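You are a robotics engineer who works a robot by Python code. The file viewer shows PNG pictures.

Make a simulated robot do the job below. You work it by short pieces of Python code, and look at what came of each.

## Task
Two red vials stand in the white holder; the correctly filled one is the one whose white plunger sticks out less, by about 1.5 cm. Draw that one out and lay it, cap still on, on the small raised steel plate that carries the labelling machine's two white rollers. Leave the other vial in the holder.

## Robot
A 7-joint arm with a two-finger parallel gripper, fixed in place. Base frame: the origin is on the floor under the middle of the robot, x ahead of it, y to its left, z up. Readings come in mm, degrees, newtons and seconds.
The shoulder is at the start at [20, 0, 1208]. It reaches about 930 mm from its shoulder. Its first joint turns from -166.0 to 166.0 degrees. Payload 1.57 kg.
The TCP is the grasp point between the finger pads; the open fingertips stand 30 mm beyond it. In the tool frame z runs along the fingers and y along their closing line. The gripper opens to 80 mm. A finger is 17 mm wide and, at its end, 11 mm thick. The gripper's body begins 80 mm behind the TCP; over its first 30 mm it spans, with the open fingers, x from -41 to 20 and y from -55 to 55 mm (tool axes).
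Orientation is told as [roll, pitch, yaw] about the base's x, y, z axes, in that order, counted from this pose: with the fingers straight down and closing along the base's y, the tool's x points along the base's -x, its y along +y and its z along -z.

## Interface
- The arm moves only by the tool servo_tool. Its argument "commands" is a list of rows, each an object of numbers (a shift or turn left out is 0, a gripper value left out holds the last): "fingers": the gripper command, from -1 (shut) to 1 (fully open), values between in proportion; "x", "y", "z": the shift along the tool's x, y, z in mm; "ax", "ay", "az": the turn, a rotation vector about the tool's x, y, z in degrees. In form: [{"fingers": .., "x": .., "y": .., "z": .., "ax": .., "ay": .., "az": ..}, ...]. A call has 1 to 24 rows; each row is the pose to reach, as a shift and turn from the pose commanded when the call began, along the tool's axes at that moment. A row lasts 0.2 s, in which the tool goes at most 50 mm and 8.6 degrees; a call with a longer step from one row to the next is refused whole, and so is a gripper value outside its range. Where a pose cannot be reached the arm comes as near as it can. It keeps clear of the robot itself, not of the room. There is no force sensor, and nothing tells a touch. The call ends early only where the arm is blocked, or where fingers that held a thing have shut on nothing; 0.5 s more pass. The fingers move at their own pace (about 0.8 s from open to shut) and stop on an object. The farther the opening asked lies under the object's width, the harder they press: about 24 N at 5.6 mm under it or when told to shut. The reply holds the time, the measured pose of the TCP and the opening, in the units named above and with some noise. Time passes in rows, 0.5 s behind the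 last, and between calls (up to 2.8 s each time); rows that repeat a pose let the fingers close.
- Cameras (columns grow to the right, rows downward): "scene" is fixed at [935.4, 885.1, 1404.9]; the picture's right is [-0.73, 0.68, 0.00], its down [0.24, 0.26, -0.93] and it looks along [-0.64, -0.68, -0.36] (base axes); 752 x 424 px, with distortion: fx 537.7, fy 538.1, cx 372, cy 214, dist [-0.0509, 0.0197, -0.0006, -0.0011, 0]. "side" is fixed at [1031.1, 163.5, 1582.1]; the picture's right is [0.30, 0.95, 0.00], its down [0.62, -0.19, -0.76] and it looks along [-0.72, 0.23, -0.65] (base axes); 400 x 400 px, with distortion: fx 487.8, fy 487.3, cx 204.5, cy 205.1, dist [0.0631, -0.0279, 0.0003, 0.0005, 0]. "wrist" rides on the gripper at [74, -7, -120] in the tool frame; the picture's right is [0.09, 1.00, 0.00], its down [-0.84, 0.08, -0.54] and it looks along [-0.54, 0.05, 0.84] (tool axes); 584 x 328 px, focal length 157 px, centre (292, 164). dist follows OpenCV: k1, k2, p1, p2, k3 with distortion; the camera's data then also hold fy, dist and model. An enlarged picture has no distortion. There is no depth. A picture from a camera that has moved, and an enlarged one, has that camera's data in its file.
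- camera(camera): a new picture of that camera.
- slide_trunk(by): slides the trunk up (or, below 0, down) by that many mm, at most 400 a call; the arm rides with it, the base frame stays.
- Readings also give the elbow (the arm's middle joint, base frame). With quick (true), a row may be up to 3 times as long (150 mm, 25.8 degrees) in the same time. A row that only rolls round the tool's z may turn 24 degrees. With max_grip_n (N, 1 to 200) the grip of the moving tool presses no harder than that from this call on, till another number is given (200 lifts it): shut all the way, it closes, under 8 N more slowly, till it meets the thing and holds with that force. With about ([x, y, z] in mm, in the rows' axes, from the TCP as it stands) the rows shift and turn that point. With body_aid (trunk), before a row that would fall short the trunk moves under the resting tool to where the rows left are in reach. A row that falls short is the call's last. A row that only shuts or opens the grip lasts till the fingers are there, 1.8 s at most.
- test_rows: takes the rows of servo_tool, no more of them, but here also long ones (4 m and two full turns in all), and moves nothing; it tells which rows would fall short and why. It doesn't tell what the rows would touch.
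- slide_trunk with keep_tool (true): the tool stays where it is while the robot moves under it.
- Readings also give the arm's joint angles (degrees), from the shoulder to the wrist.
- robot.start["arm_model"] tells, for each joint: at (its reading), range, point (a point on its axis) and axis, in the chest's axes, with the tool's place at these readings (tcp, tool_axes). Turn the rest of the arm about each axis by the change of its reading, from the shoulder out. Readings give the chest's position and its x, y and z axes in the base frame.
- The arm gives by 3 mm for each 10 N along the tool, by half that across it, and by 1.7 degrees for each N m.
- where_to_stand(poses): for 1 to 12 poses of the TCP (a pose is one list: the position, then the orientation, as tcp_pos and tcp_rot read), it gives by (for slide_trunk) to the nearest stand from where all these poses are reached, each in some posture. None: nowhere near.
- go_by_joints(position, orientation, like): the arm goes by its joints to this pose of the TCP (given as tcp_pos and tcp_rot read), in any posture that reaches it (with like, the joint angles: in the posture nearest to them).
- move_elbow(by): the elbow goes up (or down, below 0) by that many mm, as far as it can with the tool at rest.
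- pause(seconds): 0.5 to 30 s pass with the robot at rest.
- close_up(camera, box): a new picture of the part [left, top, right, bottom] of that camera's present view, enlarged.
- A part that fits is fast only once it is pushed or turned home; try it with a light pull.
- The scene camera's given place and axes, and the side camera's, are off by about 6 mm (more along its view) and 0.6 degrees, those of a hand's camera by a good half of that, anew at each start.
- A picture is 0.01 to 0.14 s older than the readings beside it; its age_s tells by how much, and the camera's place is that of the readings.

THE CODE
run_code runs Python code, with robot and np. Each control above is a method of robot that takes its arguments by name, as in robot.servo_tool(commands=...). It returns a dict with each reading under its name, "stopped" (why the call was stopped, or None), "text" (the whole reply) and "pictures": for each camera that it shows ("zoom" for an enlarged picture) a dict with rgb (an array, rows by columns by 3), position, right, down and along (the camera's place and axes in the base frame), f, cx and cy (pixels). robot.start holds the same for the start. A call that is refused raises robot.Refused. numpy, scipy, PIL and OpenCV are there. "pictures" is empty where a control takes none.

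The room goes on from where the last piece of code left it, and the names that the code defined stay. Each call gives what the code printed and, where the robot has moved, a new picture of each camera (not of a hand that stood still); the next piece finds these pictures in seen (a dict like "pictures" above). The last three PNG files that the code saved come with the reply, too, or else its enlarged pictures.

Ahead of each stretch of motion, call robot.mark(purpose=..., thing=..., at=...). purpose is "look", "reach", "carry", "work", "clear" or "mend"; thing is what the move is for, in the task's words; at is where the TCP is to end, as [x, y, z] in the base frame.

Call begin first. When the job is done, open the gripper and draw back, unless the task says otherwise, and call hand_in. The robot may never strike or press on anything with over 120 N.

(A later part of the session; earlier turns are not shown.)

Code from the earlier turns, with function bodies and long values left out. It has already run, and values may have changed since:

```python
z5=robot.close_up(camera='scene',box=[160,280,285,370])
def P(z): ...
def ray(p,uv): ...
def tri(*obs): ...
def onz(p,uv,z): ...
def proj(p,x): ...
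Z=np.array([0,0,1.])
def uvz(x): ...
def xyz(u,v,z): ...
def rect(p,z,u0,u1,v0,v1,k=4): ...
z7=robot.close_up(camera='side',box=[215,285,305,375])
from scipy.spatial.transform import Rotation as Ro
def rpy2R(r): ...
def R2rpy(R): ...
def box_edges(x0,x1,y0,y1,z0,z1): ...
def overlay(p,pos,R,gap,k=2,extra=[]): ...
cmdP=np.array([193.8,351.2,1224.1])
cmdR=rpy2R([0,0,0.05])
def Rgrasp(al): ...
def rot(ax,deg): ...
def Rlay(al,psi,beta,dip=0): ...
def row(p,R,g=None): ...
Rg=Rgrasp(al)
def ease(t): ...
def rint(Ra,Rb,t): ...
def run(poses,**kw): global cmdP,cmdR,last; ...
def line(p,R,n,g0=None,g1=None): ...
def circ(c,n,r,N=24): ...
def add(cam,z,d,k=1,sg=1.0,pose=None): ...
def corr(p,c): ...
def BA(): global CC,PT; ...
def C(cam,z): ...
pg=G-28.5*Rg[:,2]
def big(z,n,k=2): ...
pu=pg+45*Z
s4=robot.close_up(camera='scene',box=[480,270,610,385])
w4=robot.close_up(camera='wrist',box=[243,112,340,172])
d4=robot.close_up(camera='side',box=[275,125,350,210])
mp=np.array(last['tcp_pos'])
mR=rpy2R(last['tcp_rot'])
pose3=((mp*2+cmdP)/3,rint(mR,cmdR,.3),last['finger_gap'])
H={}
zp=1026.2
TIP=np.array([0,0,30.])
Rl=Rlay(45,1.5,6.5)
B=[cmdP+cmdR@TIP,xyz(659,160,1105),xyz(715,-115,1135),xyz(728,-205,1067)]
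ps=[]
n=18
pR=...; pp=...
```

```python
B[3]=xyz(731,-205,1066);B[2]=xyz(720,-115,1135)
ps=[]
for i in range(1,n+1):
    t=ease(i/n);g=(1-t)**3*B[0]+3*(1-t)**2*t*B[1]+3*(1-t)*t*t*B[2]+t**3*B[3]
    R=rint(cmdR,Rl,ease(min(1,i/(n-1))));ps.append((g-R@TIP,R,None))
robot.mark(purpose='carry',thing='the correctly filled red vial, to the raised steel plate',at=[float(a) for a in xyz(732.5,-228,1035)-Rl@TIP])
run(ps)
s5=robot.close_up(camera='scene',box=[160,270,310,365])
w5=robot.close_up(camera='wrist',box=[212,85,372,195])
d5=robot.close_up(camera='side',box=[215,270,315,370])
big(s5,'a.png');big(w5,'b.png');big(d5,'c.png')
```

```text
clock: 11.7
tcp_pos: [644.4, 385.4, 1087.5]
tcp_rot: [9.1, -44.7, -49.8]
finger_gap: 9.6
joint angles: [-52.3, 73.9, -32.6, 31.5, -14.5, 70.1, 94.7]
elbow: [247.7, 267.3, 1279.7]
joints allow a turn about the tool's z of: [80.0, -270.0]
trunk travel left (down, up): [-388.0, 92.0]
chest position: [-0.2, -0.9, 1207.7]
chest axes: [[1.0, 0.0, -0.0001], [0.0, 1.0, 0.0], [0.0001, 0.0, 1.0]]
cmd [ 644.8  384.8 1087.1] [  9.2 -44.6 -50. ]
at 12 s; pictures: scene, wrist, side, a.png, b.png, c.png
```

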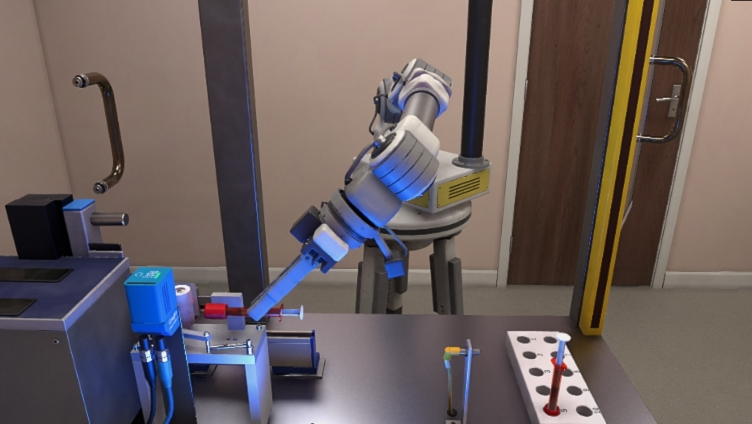

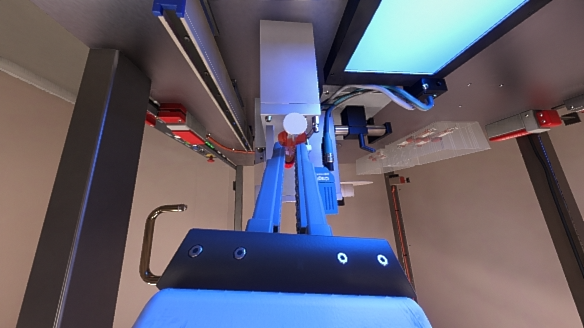

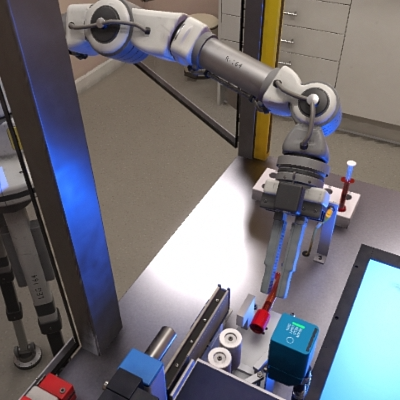

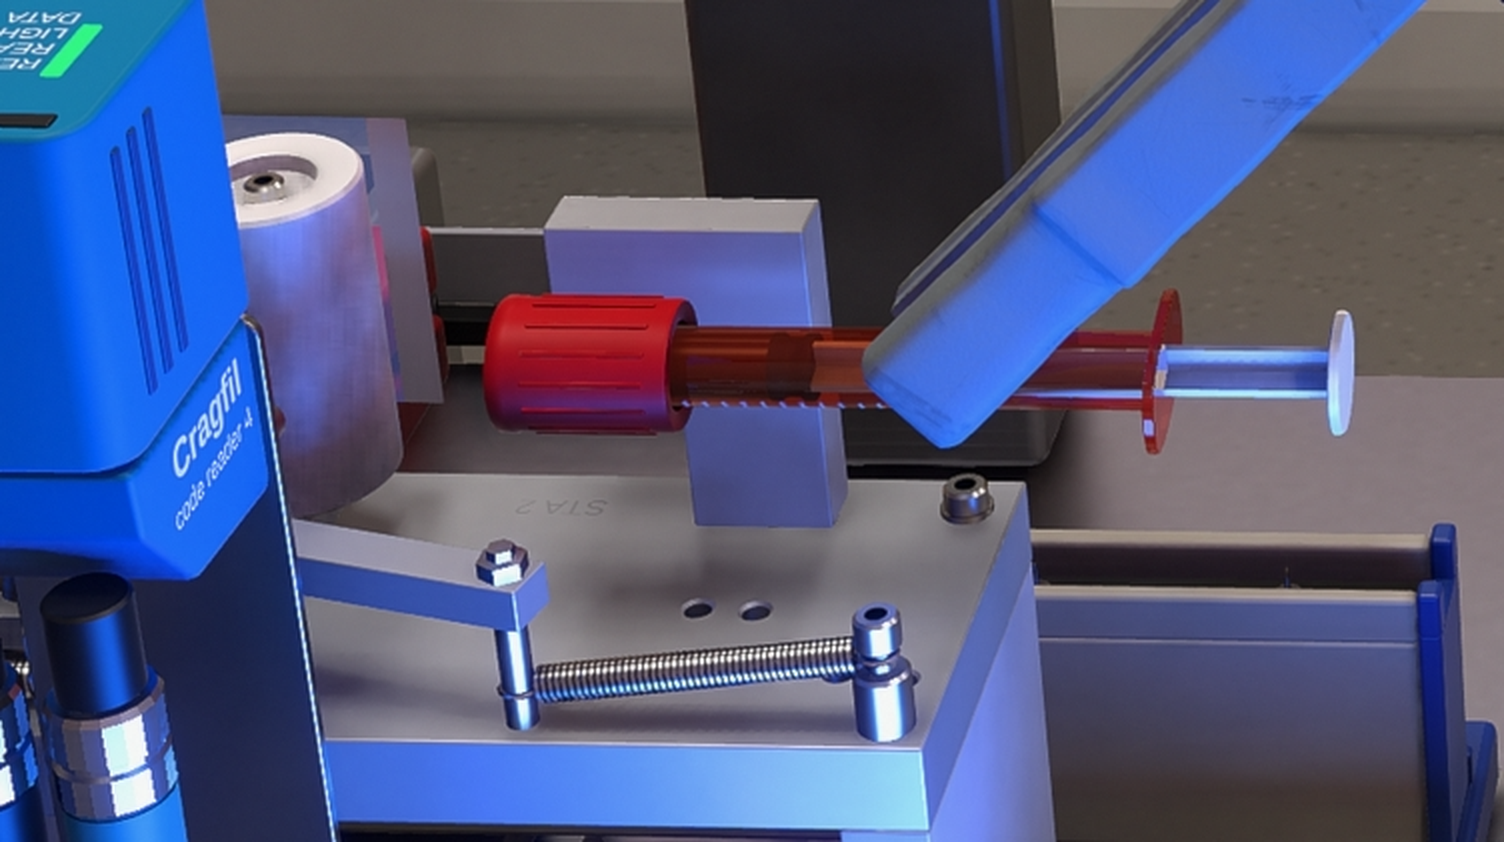

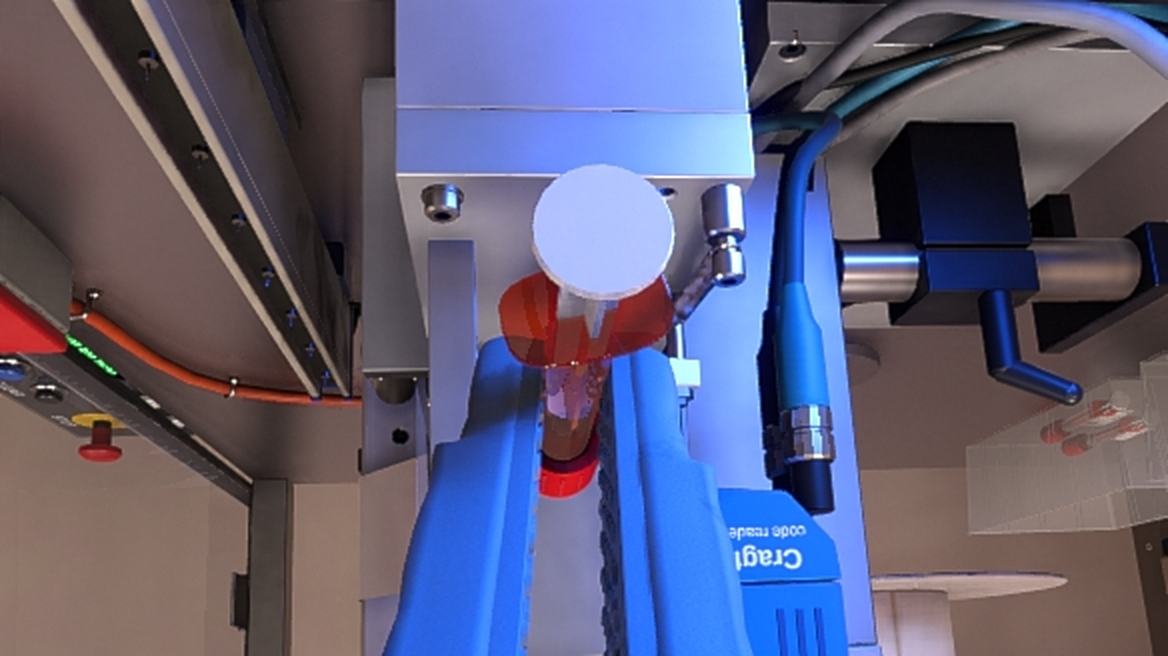

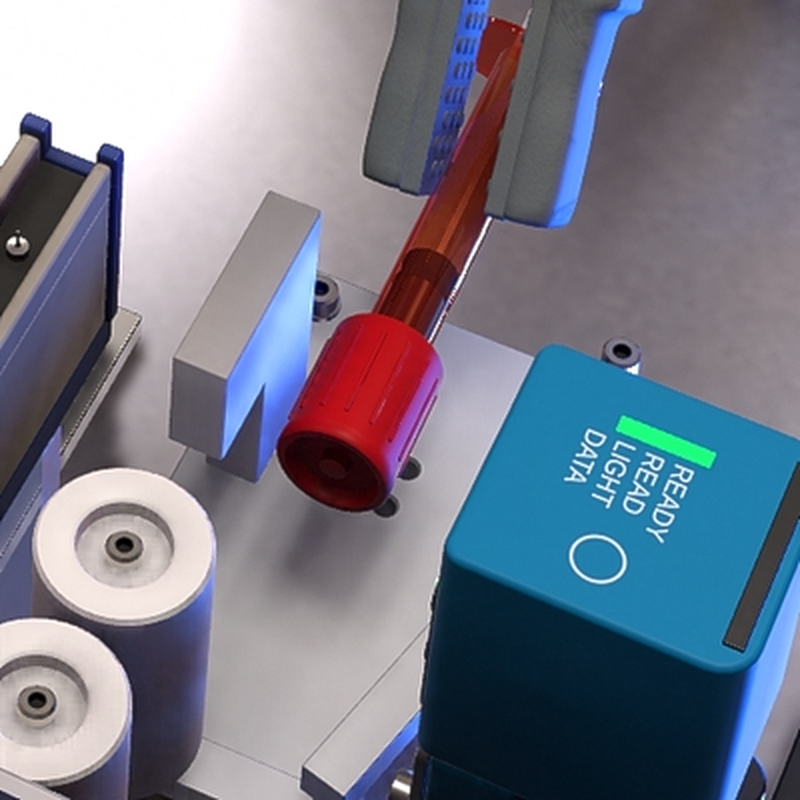

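```python
mp=np.array(last['tcp_pos']);mR=rpy2R(last['tcp_rot'])
pose4=((mp*2+cmdP)/3,rint(mR,cmdR,.3),last['finger_gap'])
add('wrist',w5,{'cfar':(398,175),'cnear':(752,177),'bolt':(442,213),'post':(730,281),'Lfoot':(473,240),'vtop':(603,231)},k=2,sg=1.0)
add('scene',s5,{'cfar':(1025,483),'cnear':(921,748),'bolt':(965,484),'post':(877,613),'Lfoot':(833,527),'vtop':(1343,372),'vend':(497,362),'ph1':(696,608),'ph2':(755,610)},k=2,sg=1.2)
add('side',d5,{'vend':(331,472)},k=2,sg=1.2)
add('side',d5,{(-1,-1):(426,195),(-1,1):(486,215)},k=2,sg=1.5,pose=pose4)
add('scene',s5,{(-1,-1):(893,308)},k=2,sg=2,pose=pose4)
BA()
print('tip',uvz(pose4[0]+pose4[1]@TIP),'cap pred',uvz(pose4[0]+pose4[1]@H['capend']),'top pred',uvz(pose4[0]+pose4[1]@H['top']))
zp=np.mean([PT[k][2] for k in('cfar','cnear','ph1','ph2','Lfoot')]);print(zp)
for n_,a,z in [('lev1',(228,688),zp+5),('lev2',(335,724),zp+5),('lev3',(198,736),zp+5),('arm1',(335,720),zp+21),('arm2',(472,563),zp+21),('rolleredge',(240,480),1082)]:
    print(n_,uvz(onz(C('side',z7),np.array(a)/2,z)))
d6=robot.close_up(camera='side',box=[215,335,280,400]);big(d6,'c.png',3)
overlay(C('scene',s5),*pose4).save('o2.png');overlay(C('side',d5),*pose4).save('o1.png')
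```

```text
{'scene': [-8.26, -4.31, -7.3, -0.05, 0.2, 0.24], 'side': [0.18, -1.63, 3.14, -0.24, -0.17, 0.26], 'wrist': [1.77, -3.08, -0.46, -0.07, 0.07, -0.01]} 7.754620698051675 0.4552830275581163
3cap [659.6 170.2 933.5] [0.6 0.5 0.8]
3fl [ 659.9  170.4 1002. ] [0.6 0.4 0.7]
3top [ 659.9  170.4 1027.7] [0.5 0.4 0.6]
5cap [739.9 170.  932.7] [0.6 0.5 0.7]
5fl [ 740.   170.1 1002.6] [0.6 0.5 0.6]
5top [ 739.8  170.3 1041.9] [0.5 0.5 0.6]
La [ 703.8 -225.4 1077.3] [0.5 0.5 0.6]
Lb [ 712.6 -224.7 1076.8] [0.5 0.5 0.7]
Lc [ 712.5 -262.3 1076.9] [0.5 0.5 0.6]
Ld [ 703.6 -262.9 1077.4] [0.5 0.5 0.6]
Lfoot [ 712.7 -225.5 1028.2] [0.4 0.6 0.5]
bolt [ 707.5 -206.7 1032.3] [0.4 0.5 0.5]
cfar [ 699.9 -200.  1027.9] [0.4 0.6 0.5]
cnear [ 764.8 -200.2 1027.8] [0.5 0.5 0.5]
h1 [580.2 170.4 929.4] [0.8 0.5 0.8]
h10 [740.  212.4 929.5] [0.7 0.5 0.8]
h2 [620.2 169.6 930. ] [0.9 0.6 0.8]
h4 [699.8 170.2 929.4] [0.9 0.5 0.9]
h6 [580.  212.8 929.3] [0.8 0.5 0.8]
h7 [619.9 212.8 929.3] [0.9 0.7 1.3]
h9 [700.1 212.5 929.5] [0.6 0.5 0.7]
ph1 [ 733.6 -239.6 1028.2] [0.5 0.5 0.5]
ph2 [ 733.9 -231.1 1028.1] [0.5 0.5 0.5]
post [ 760.4 -205.8 1046.1] [0.4 0.4 0.4]
roller [ 713.1 -301.5 1084.4] [0.5 0.5 0.7]
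vend [ 731.7 -264.2 1067. ] [0.5 0.5 0.6]
vtop [ 728.7 -146.4 1065.3] [0.5 0.5 0.4]
res wrist (1, 1) [-2.6  0.2]
res scene (-1, -1) [-0.5  2.2]
tip [ 731.1 -204.5 1066.3] cap pred [ 731.8 -263.6 1067.5] top pred [ 727.7 -147.5 1065.9]
1028.042896674673
lev1 [ 726.1 -295.6 1033. ]
lev2 [ 741.6 -293.8 1033. ]
lev3 [ 725.5 -304.3 1033. ]
arm1 [ 744.3 -302.5 1049. ]
arm2 [ 751.7 -271.4 1049. ]
rolleredge [ 725.2 -294.8 1082. ]
at 12 s; pictures: c.png, o2.png, o1.png
```

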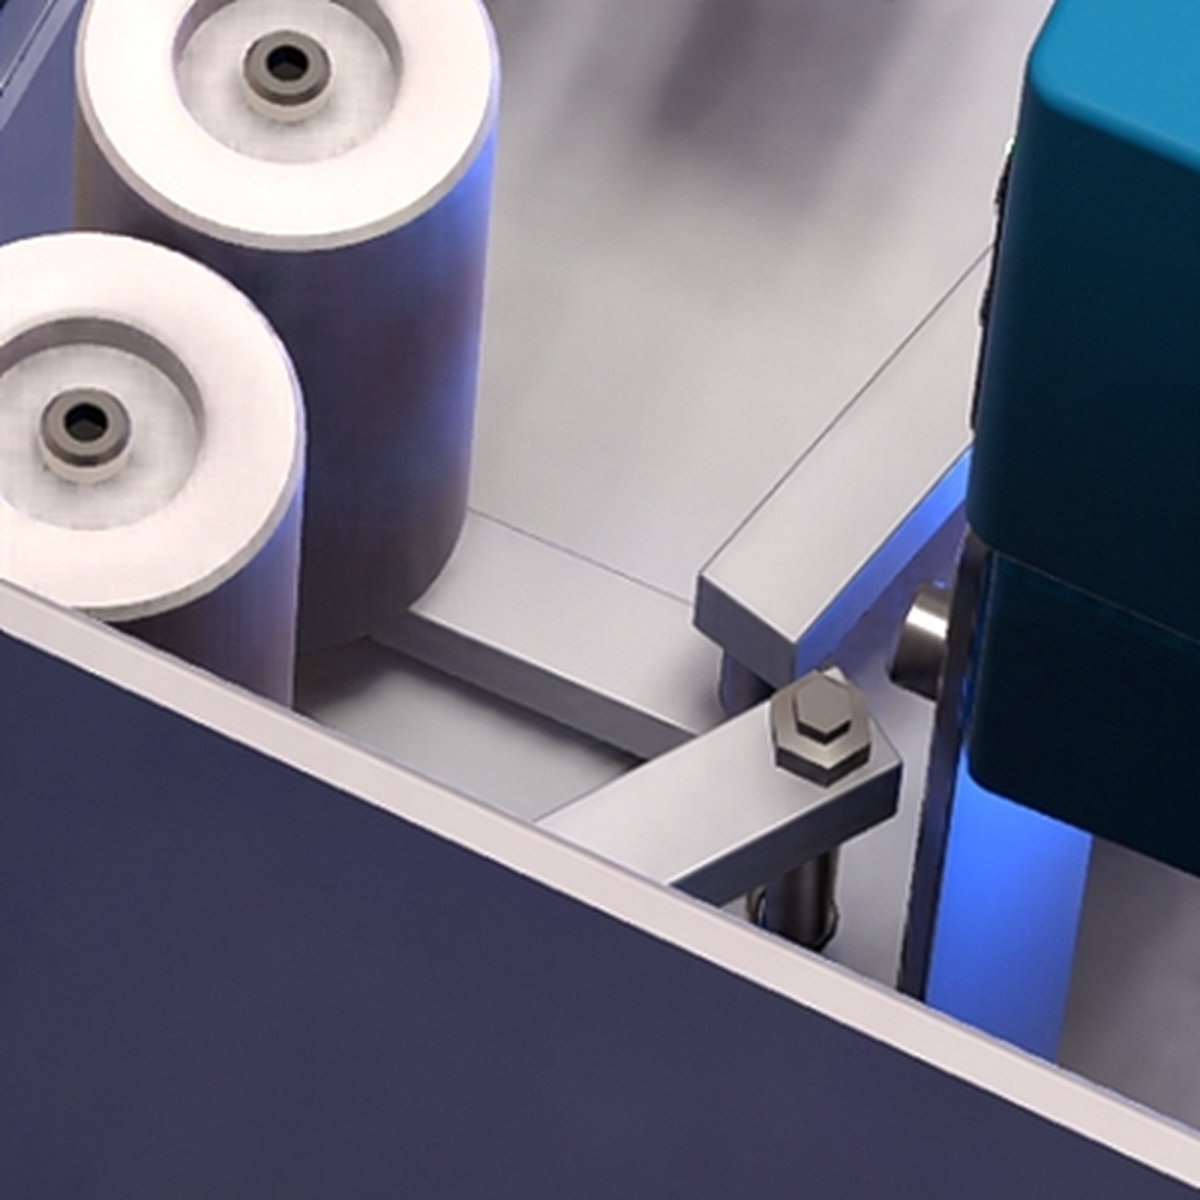

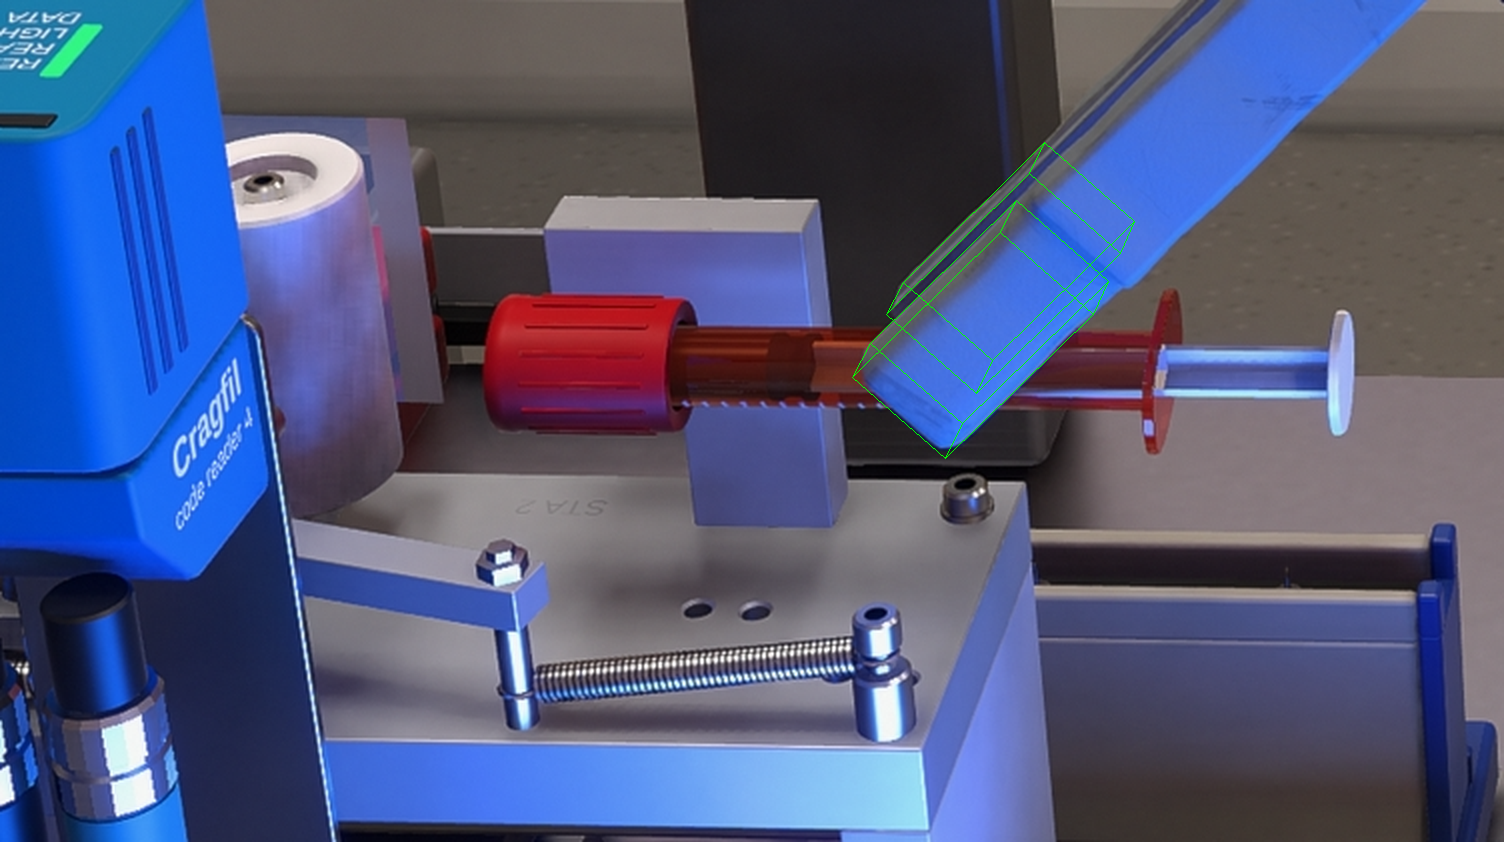

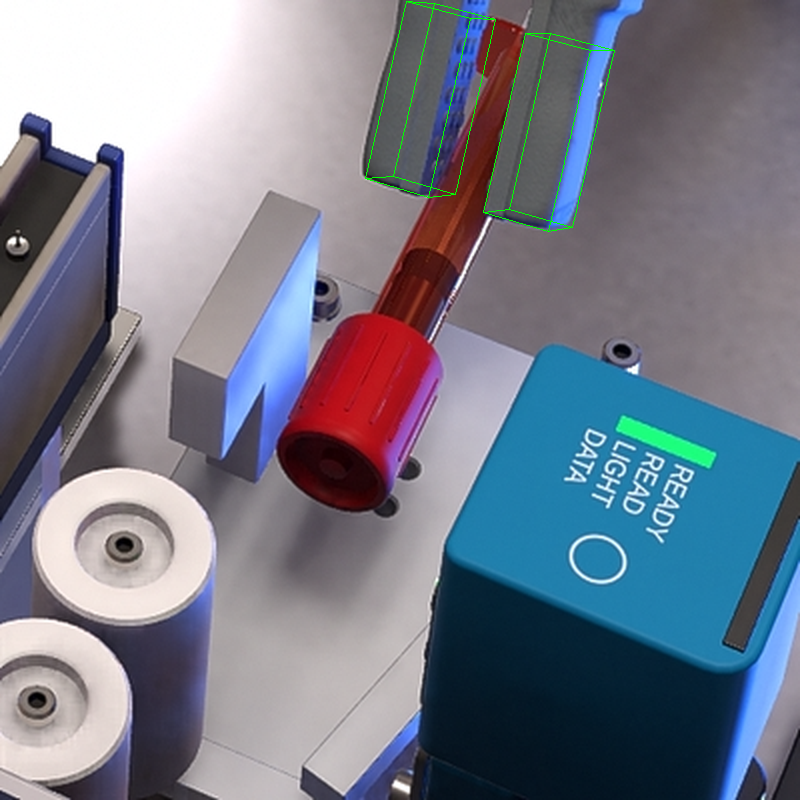

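```python
g0=cmdP+cmdR@TIP
Rl2=Rlay(45,1.5,6.5,0.8)
ps=[];n=7
for i in range(1,n+1):
    t=ease(i/n);g=g0+xyz(4.2*ease(min(1,i/4)),-24.8*t,-26.7*t);R=rint(cmdR,Rl2,t);ps.append((g-R@TIP,R,None))
t=robot.test_rows(commands=[row(*q) for q in ps])['text'];print(t)
if t.startswith('every'):
    robot.mark(purpose='carry',thing='the correctly filled red vial, onto the raised steel plate',at=[float(a) for a in ps[-1][0]+xyz(0,-4,-2)])
    run(ps)
    s6=robot.close_up(camera='scene',box=[170,295,295,365])
    w6=robot.close_up(camera='wrist',box=[243,105,340,165])
    d7=robot.close_up(camera='side',box=[222,305,292,375])
    big(s6,'a.png');big(w6,'b.png');big(d7,'c.png',3)
```

```text
every row is in reach
clock: 13.4
tcp_pos: [664.8, 370.0, 1060.5]
tcp_rot: [9.0, -44.0, -49.8]
finger_gap: 9.6
joint angles: [-48.6, 78.0, -31.9, 26.5, -13.9, 69.6, 93.8]
elbow: [271.2, 259.0, 1252.8]
joints allow a turn about the tool's z of: [80.0, -270.0]
trunk travel left (down, up): [-388.0, 92.0]
chest position: [-0.2, -0.9, 1207.7]
chest axes: [[1.0, 0.0, -0.0001], [0.0, 1.0, 0.0], [0.0001, 0.0, 1.0]]
cmd [ 665.5  370.  1060.7] [  9.  -43.8 -49.9]
at 13 s; pictures: scene, wrist, side, a.png, b.png, c.png
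```

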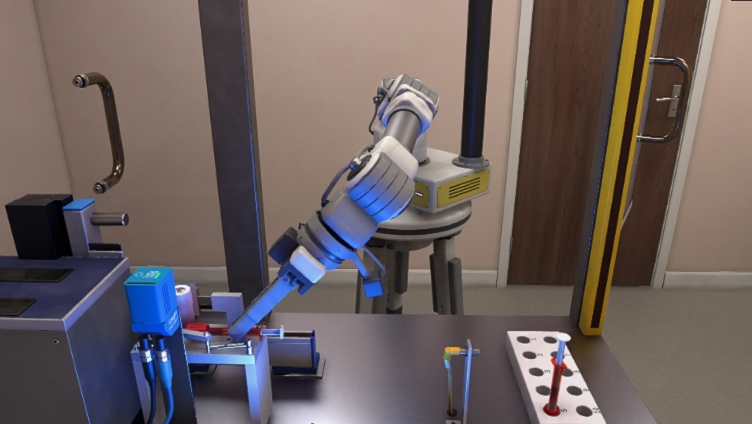

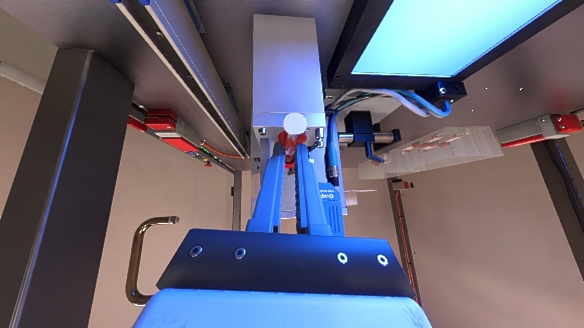

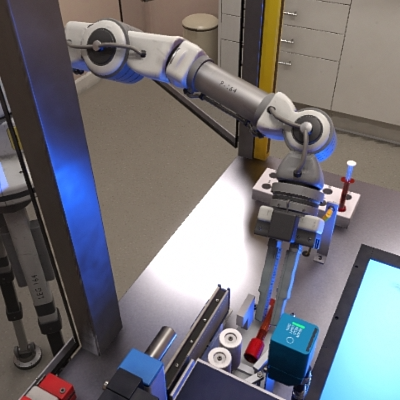

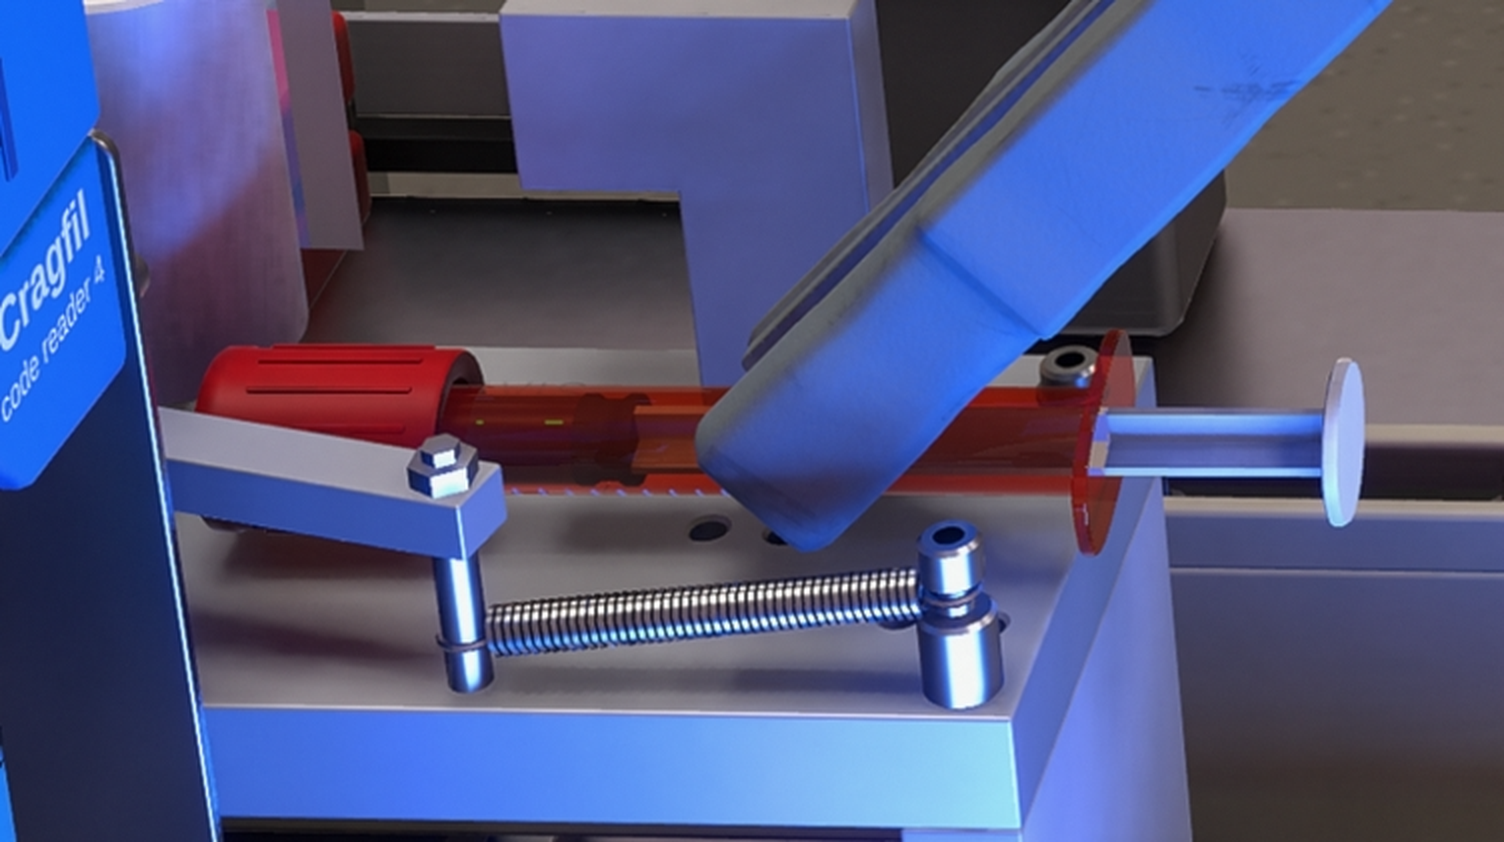

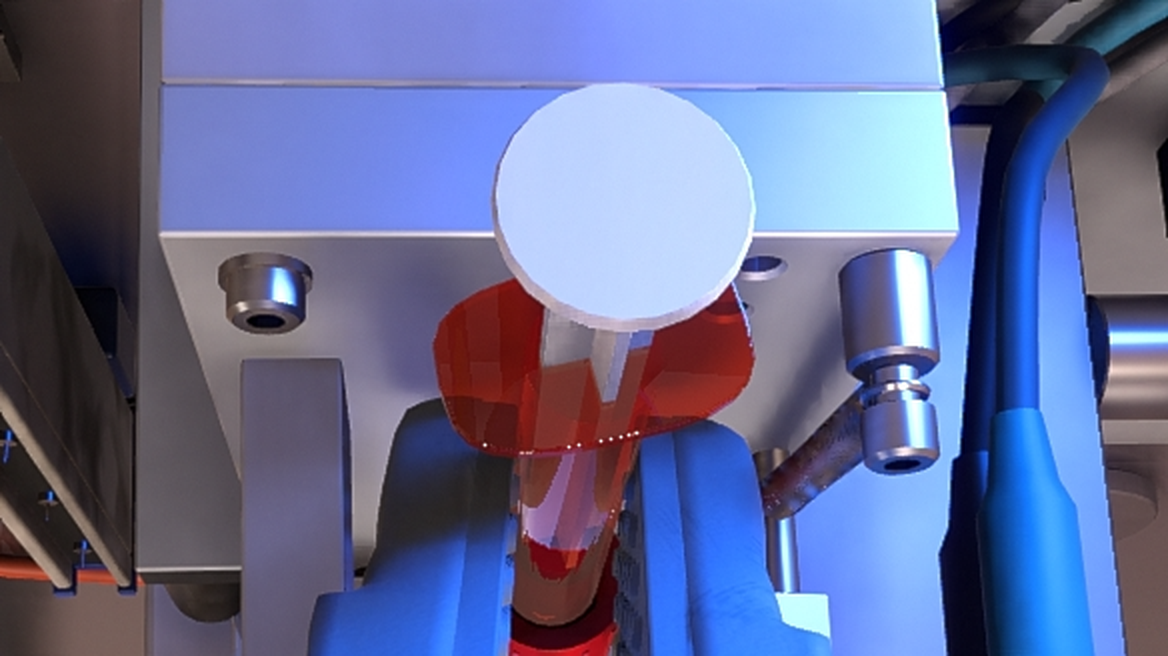

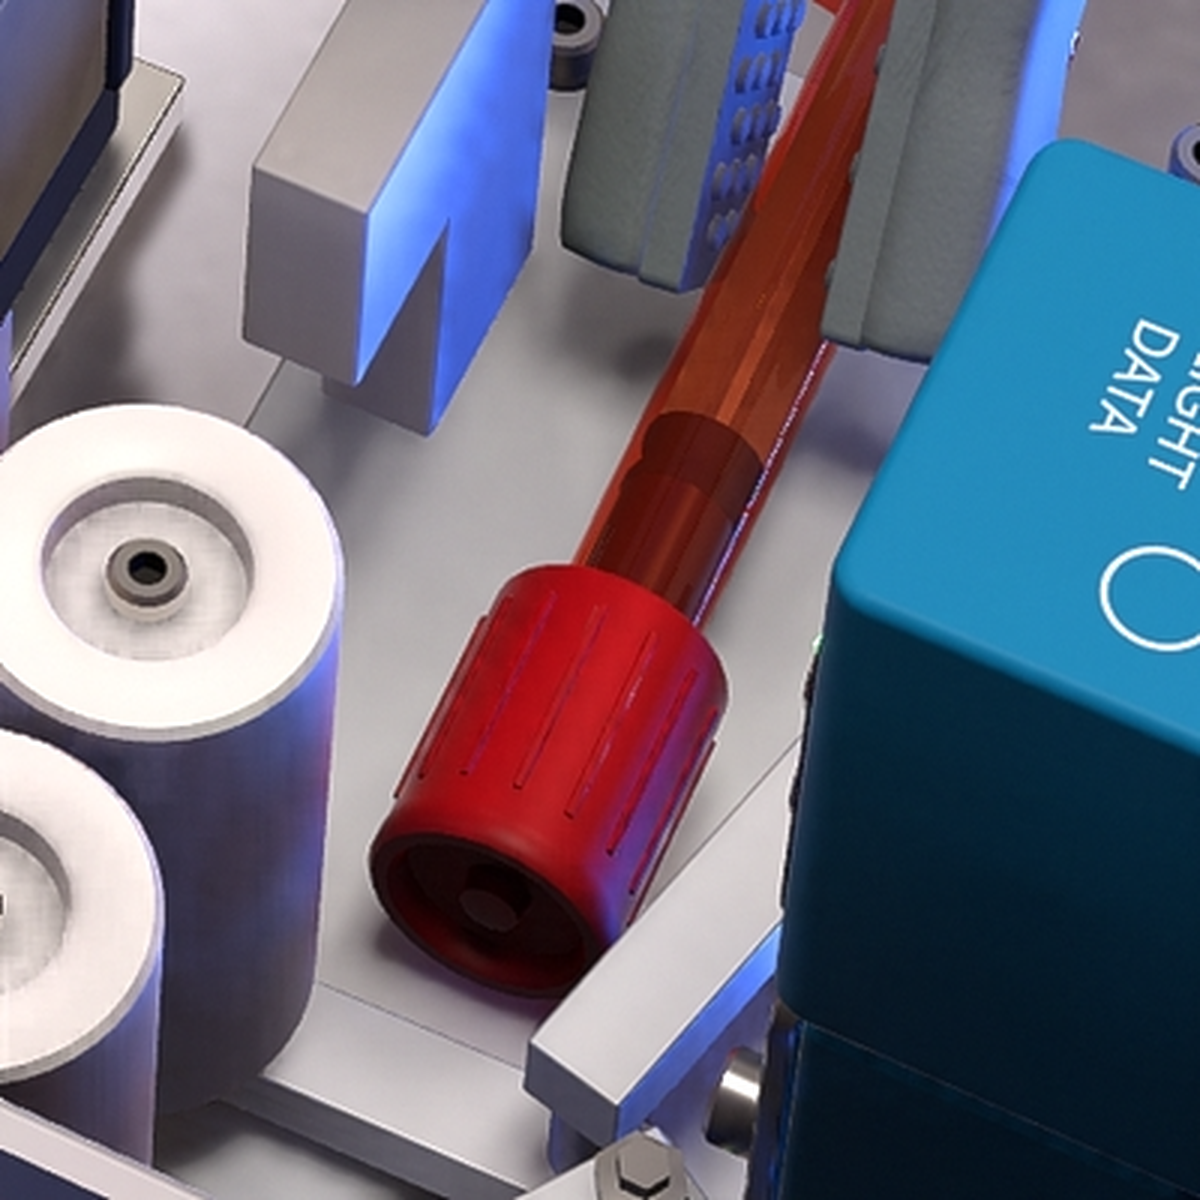

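```python
add('wrist',w6,{'cfar':(161,234),'cnear':(958,233),'bolt':(265,320),'post':(901,463),'Lfoot':(342,359),'vtop2':(625,202)},k=2,sg=1.6)
add('scene',s6,{'cfar':(1152,358),'cnear':(1014,716),'bolt':(1070,359),'post':(950,533),'vtop2':(1349,443)},k=2,sg=1.5)
add('scene',s6,{'vend2':(213,437),'vfl2':(1103,442)},k=2,sg=2)
add('wrist',w6,{'vfl2':(594,355)},k=2,sg=2)
add('side',d7,{'vend2':(484,912)},k=3,sg=1.5)
BA()
print('tip',uvz(np.array(last['tcp_pos'])+rpy2R(last['tcp_rot'])@TIP),uvz(cmdP+cmdR@TIP))
for h in (5,6,7):print([uvz(onz(C('side',d7),np.array(a)/3,1028+h)) for a in [(320,982),(525,1065)]])
print(uvz(onz(C('side',d7),np.array((260,1073))/3,1034)),(proj(C('side',d7),xyz(730,-304,1034))-proj(C('side',d7),xyz(730,-304,1028)))*3)
```

```text
{'scene': [-9.04, -4.08, -6.91, -0.05, 0.26, 0.2], 'side': [0.14, -1.51, 3.01, -0.23, -0.16, 0.26], 'wrist': [1.79, -2.9, -0.64, -0.02, 0.06, 0.04]} 7.7325183500492365 0.4583768502364737
3cap [659.6 170.2 933.6] [0.6 0.5 0.8]
3fl [ 659.9  170.4 1002.1] [0.6 0.4 0.6]
3top [ 659.9  170.3 1027.8] [0.5 0.4 0.6]
5cap [740.  169.9 932.8] [0.6 0.5 0.7]
5fl [ 740.   170.  1002.7] [0.5 0.5 0.6]
5top [ 739.8  170.1 1042. ] [0.5 0.5 0.5]
La [ 703.8 -225.4 1077.1] [0.5 0.5 0.6]
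Lb [ 712.6 -224.6 1076.7] [0.5 0.5 0.6]
Lc [ 712.5 -262.2 1076.7] [0.5 0.5 0.6]
Ld [ 703.6 -262.8 1077.2] [0.5 0.5 0.6]
Lfoot [ 712.9 -225.3 1028.2] [0.4 0.5 0.4]
bolt [ 707.4 -206.7 1032.2] [0.4 0.4 0.4]
cfar [ 699.8 -199.9 1027.7] [0.4 0.5 0.4]
cnear [ 765.1 -199.8 1027.9] [0.4 0.5 0.4]
h1 [580.2 170.5 929.5] [0.7 0.5 0.8]
h10 [740.  212.3 929.7] [0.7 0.5 0.8]
h2 [620.2 169.7 930.1] [0.9 0.6 0.8]
h4 [699.8 170.2 929.5] [0.9 0.5 0.9]
h6 [579.9 212.9 929.4] [0.8 0.5 0.8]
h7 [619.9 212.9 929.4] [0.9 0.7 1.3]
h9 [700.1 212.5 929.6] [0.6 0.5 0.7]
ph1 [ 733.6 -239.5 1028.1] [0.5 0.5 0.5]
ph2 [ 733.9 -231.  1028. ] [0.5 0.5 0.5]
post [ 760.4 -205.7 1046. ] [0.4 0.4 0.4]
roller [ 713.1 -301.4 1084.2] [0.5 0.5 0.6]
vend [ 731.7 -264.1 1066.8] [0.5 0.5 0.6]
vend2 [ 735.9 -289.1 1040. ] [0.6 0.5 0.7]
vfl2 [ 733.8 -196.8 1039.5] [0.5 0.5 0.5]
vtop [ 728.7 -146.5 1065.3] [0.5 0.5 0.4]
vtop2 [ 733.3 -171.2 1039.5] [0.4 0.4 0.4]
res wrist (1, 1) [-2.7  0.1]
res scene (-1, -1) [-0.6  2. ]
tip [ 734.7 -229.4 1039.2] [ 735.2 -229.8 1039.3]
[array([ 726.1, -295.5, 1033. ]), array([ 742. , -294.7, 1033. ])]
[array([ 726.3, -296. , 1034. ]), array([ 742.1, -295.3, 1034. ])]
[array([ 726.5, -296.6, 1035. ]), array([ 742.3, -295.9, 1035. ])]
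[ 725.5 -304.7 1034. ] [  3.6 -44.5]
at 13 s; pictures: none, as the robot has not moved
```

```python
p0=cmdP.copy()
ps=[(p0+xyz(.2,-2.5,-.6),cmdR,None),(p0+xyz(.3,-4.6,-1.6),cmdR,None),(p0+xyz(.3,-5.0,-2.5),cmdR,None)]
robot.mark(purpose='carry',thing='the correctly filled red vial, onto the raised steel plate',at=[float(a) for a in ps[-1][0]])
run(ps)
s7=robot.close_up(camera='scene',box=[170,295,295,365])
w7=robot.close_up(camera='wrist',box=[243,105,340,165])
d8=robot.close_up(camera='side',box=[222,305,292,375])
big(s7,'a.png');big(w7,'b.png');big(d8,'c.png',3)
```

```text
clock: 14.2
tcp_pos: [669.4, 367.2, 1057.5]
tcp_rot: [9.0, -44.0, -49.8]
finger_gap: 9.6
joint angles: [-48.2, 78.3, -31.9, 26.3, -13.9, 69.4, 93.6]
elbow: [272.6, 252.7, 1253.0]
joints allow a turn about the tool's z of: [80.0, -270.0]
trunk travel left (down, up): [-388.0, 92.0]
chest position: [-0.3, -0.9, 1207.7]
chest axes: [[1.0, 0.0, -0.0001], [0.0, 1.0, 0.0], [0.0001, 0.0, 1.0]]
cmd [ 669.3  366.7 1058.2] [  9.  -43.8 -49.9]
at 14 s; pictures: scene, wrist, side, a.png, b.png, c.png
```

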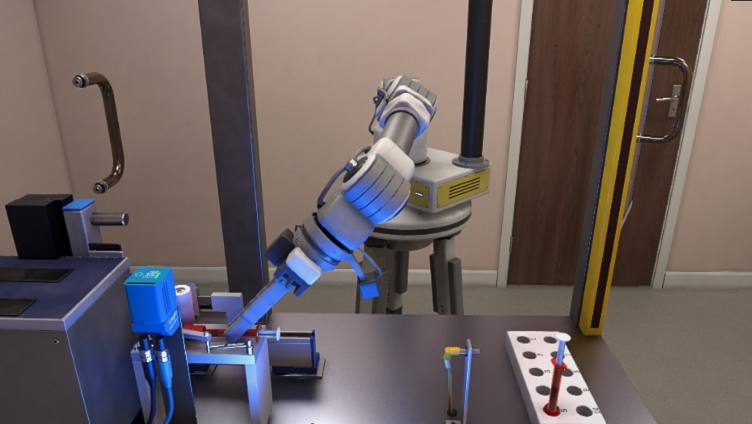

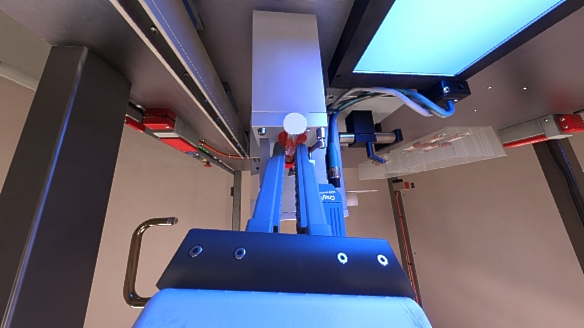

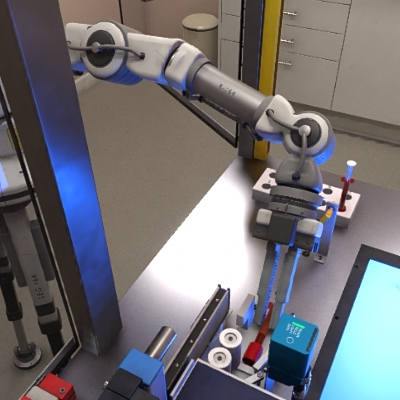

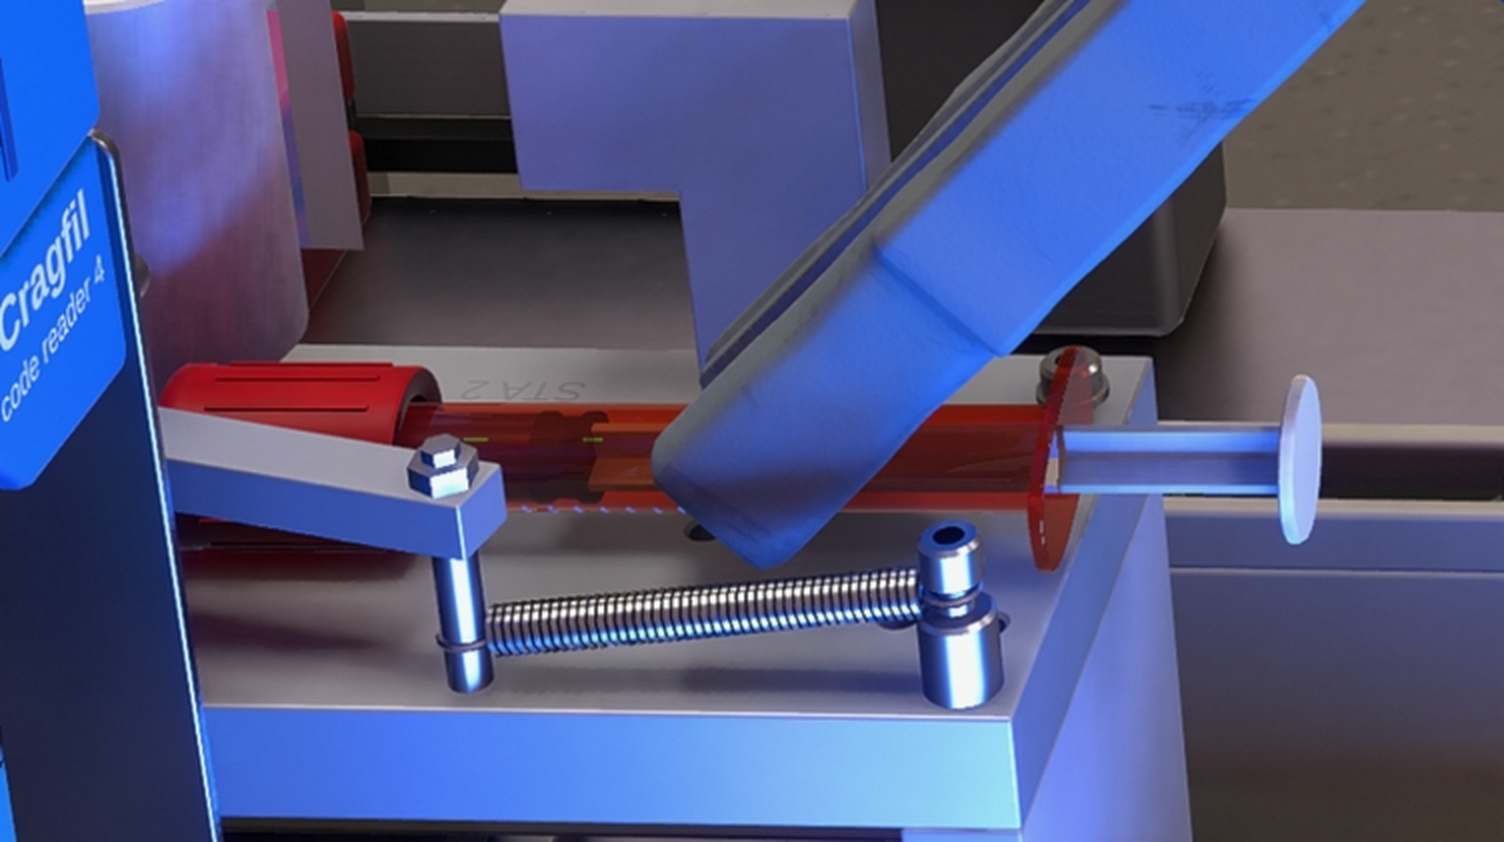

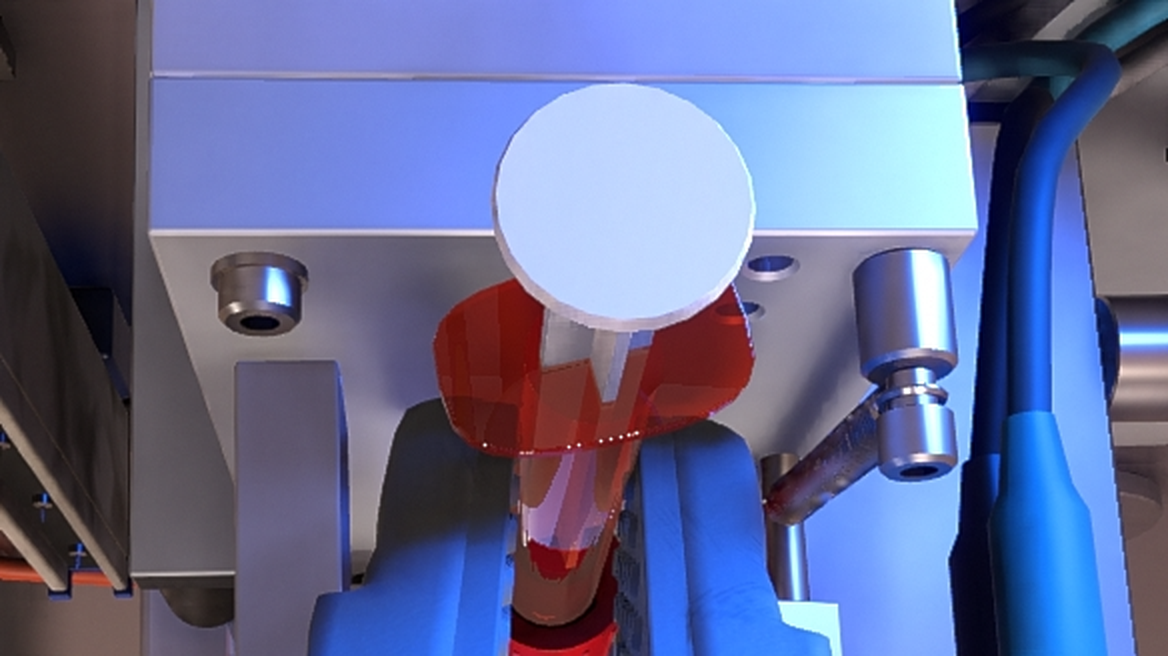

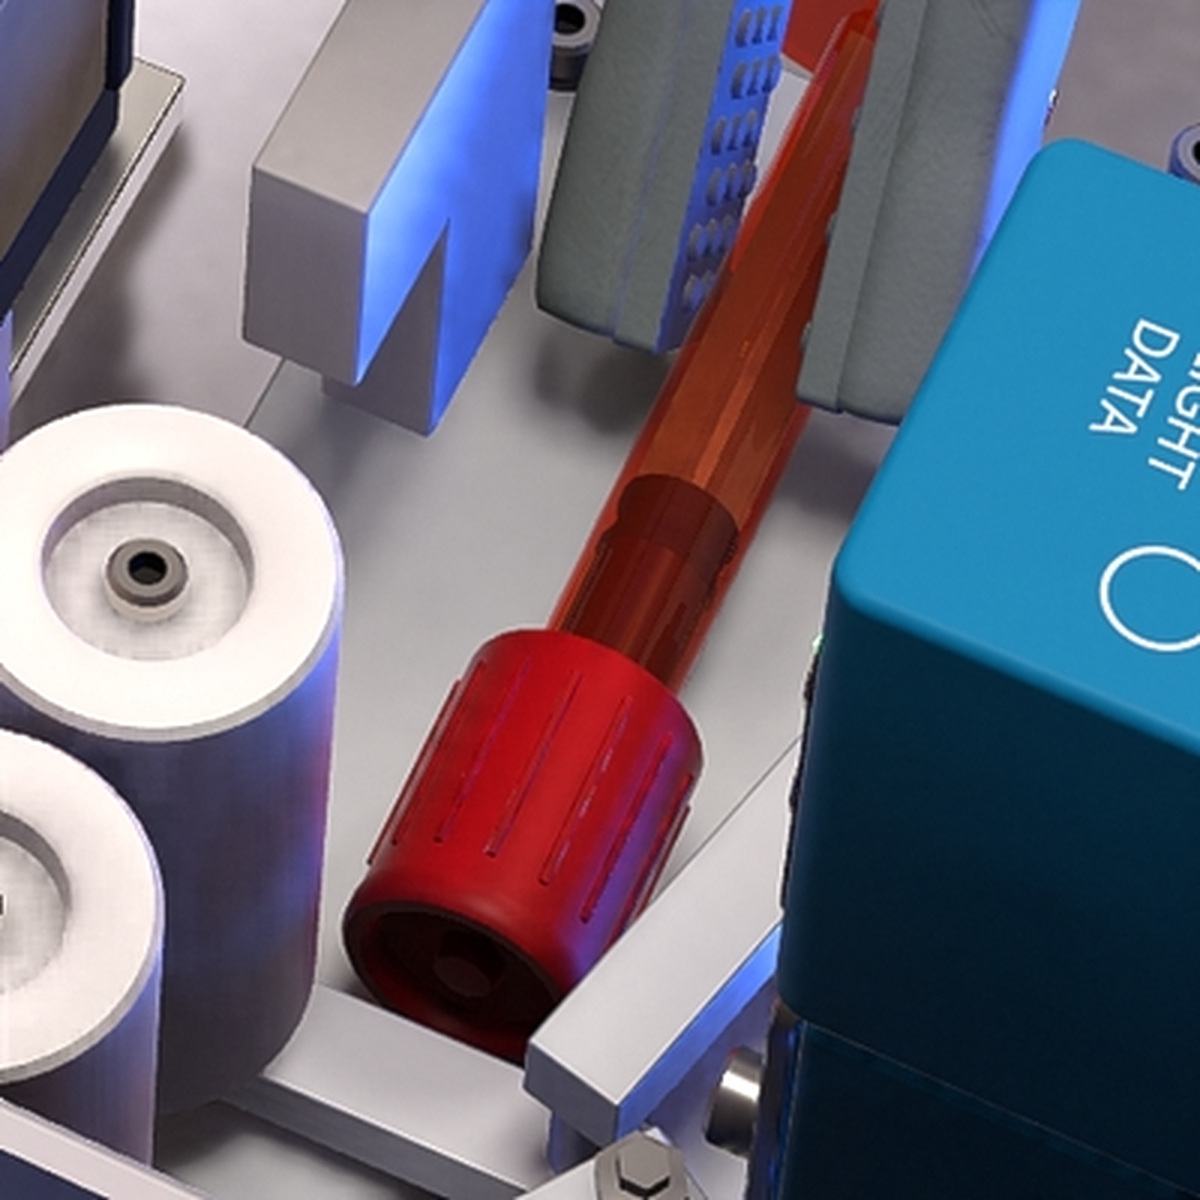

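```python
pend=cmdP-45*cmdR[:,2]+xyz(-25,55,85)
robot.mark(purpose='clear',thing='the correctly filled red vial',at=[float(a) for a in pend])
run([(cmdP,cmdR,15)])
s8=robot.close_up(camera='scene',box=[170,295,295,365])
w8=robot.close_up(camera='wrist',box=[243,105,340,165])
d9=robot.close_up(camera='side',box=[222,305,292,375])
big(s8,'a.png');big(w8,'b.png');big(d9,'c.png',3)
```

```text
clock: 14.9
tcp_pos: [669.5, 367.4, 1057.3]
tcp_rot: [8.9, -43.7, -49.7]
finger_gap: 14.4
joint angles: [-48.0, 78.2, -31.6, 26.1, -13.6, 69.4, 93.3]
elbow: [273.1, 251.9, 1254.5]
joints allow a turn about the tool's z of: [80.0, -270.0]
trunk travel left (down, up): [-388.0, 92.0]
chest position: [-0.2, -0.8, 1207.7]
chest axes: [[1.0, 0.0, -0.0001], [0.0, 1.0, -0.0001], [0.0001, 0.0001, 1.0]]
cmd [ 669.3  366.7 1058.2] [  9.  -43.8 -49.9]
at 15 s; pictures: scene, wrist, side, a.png, b.png, c.png
```

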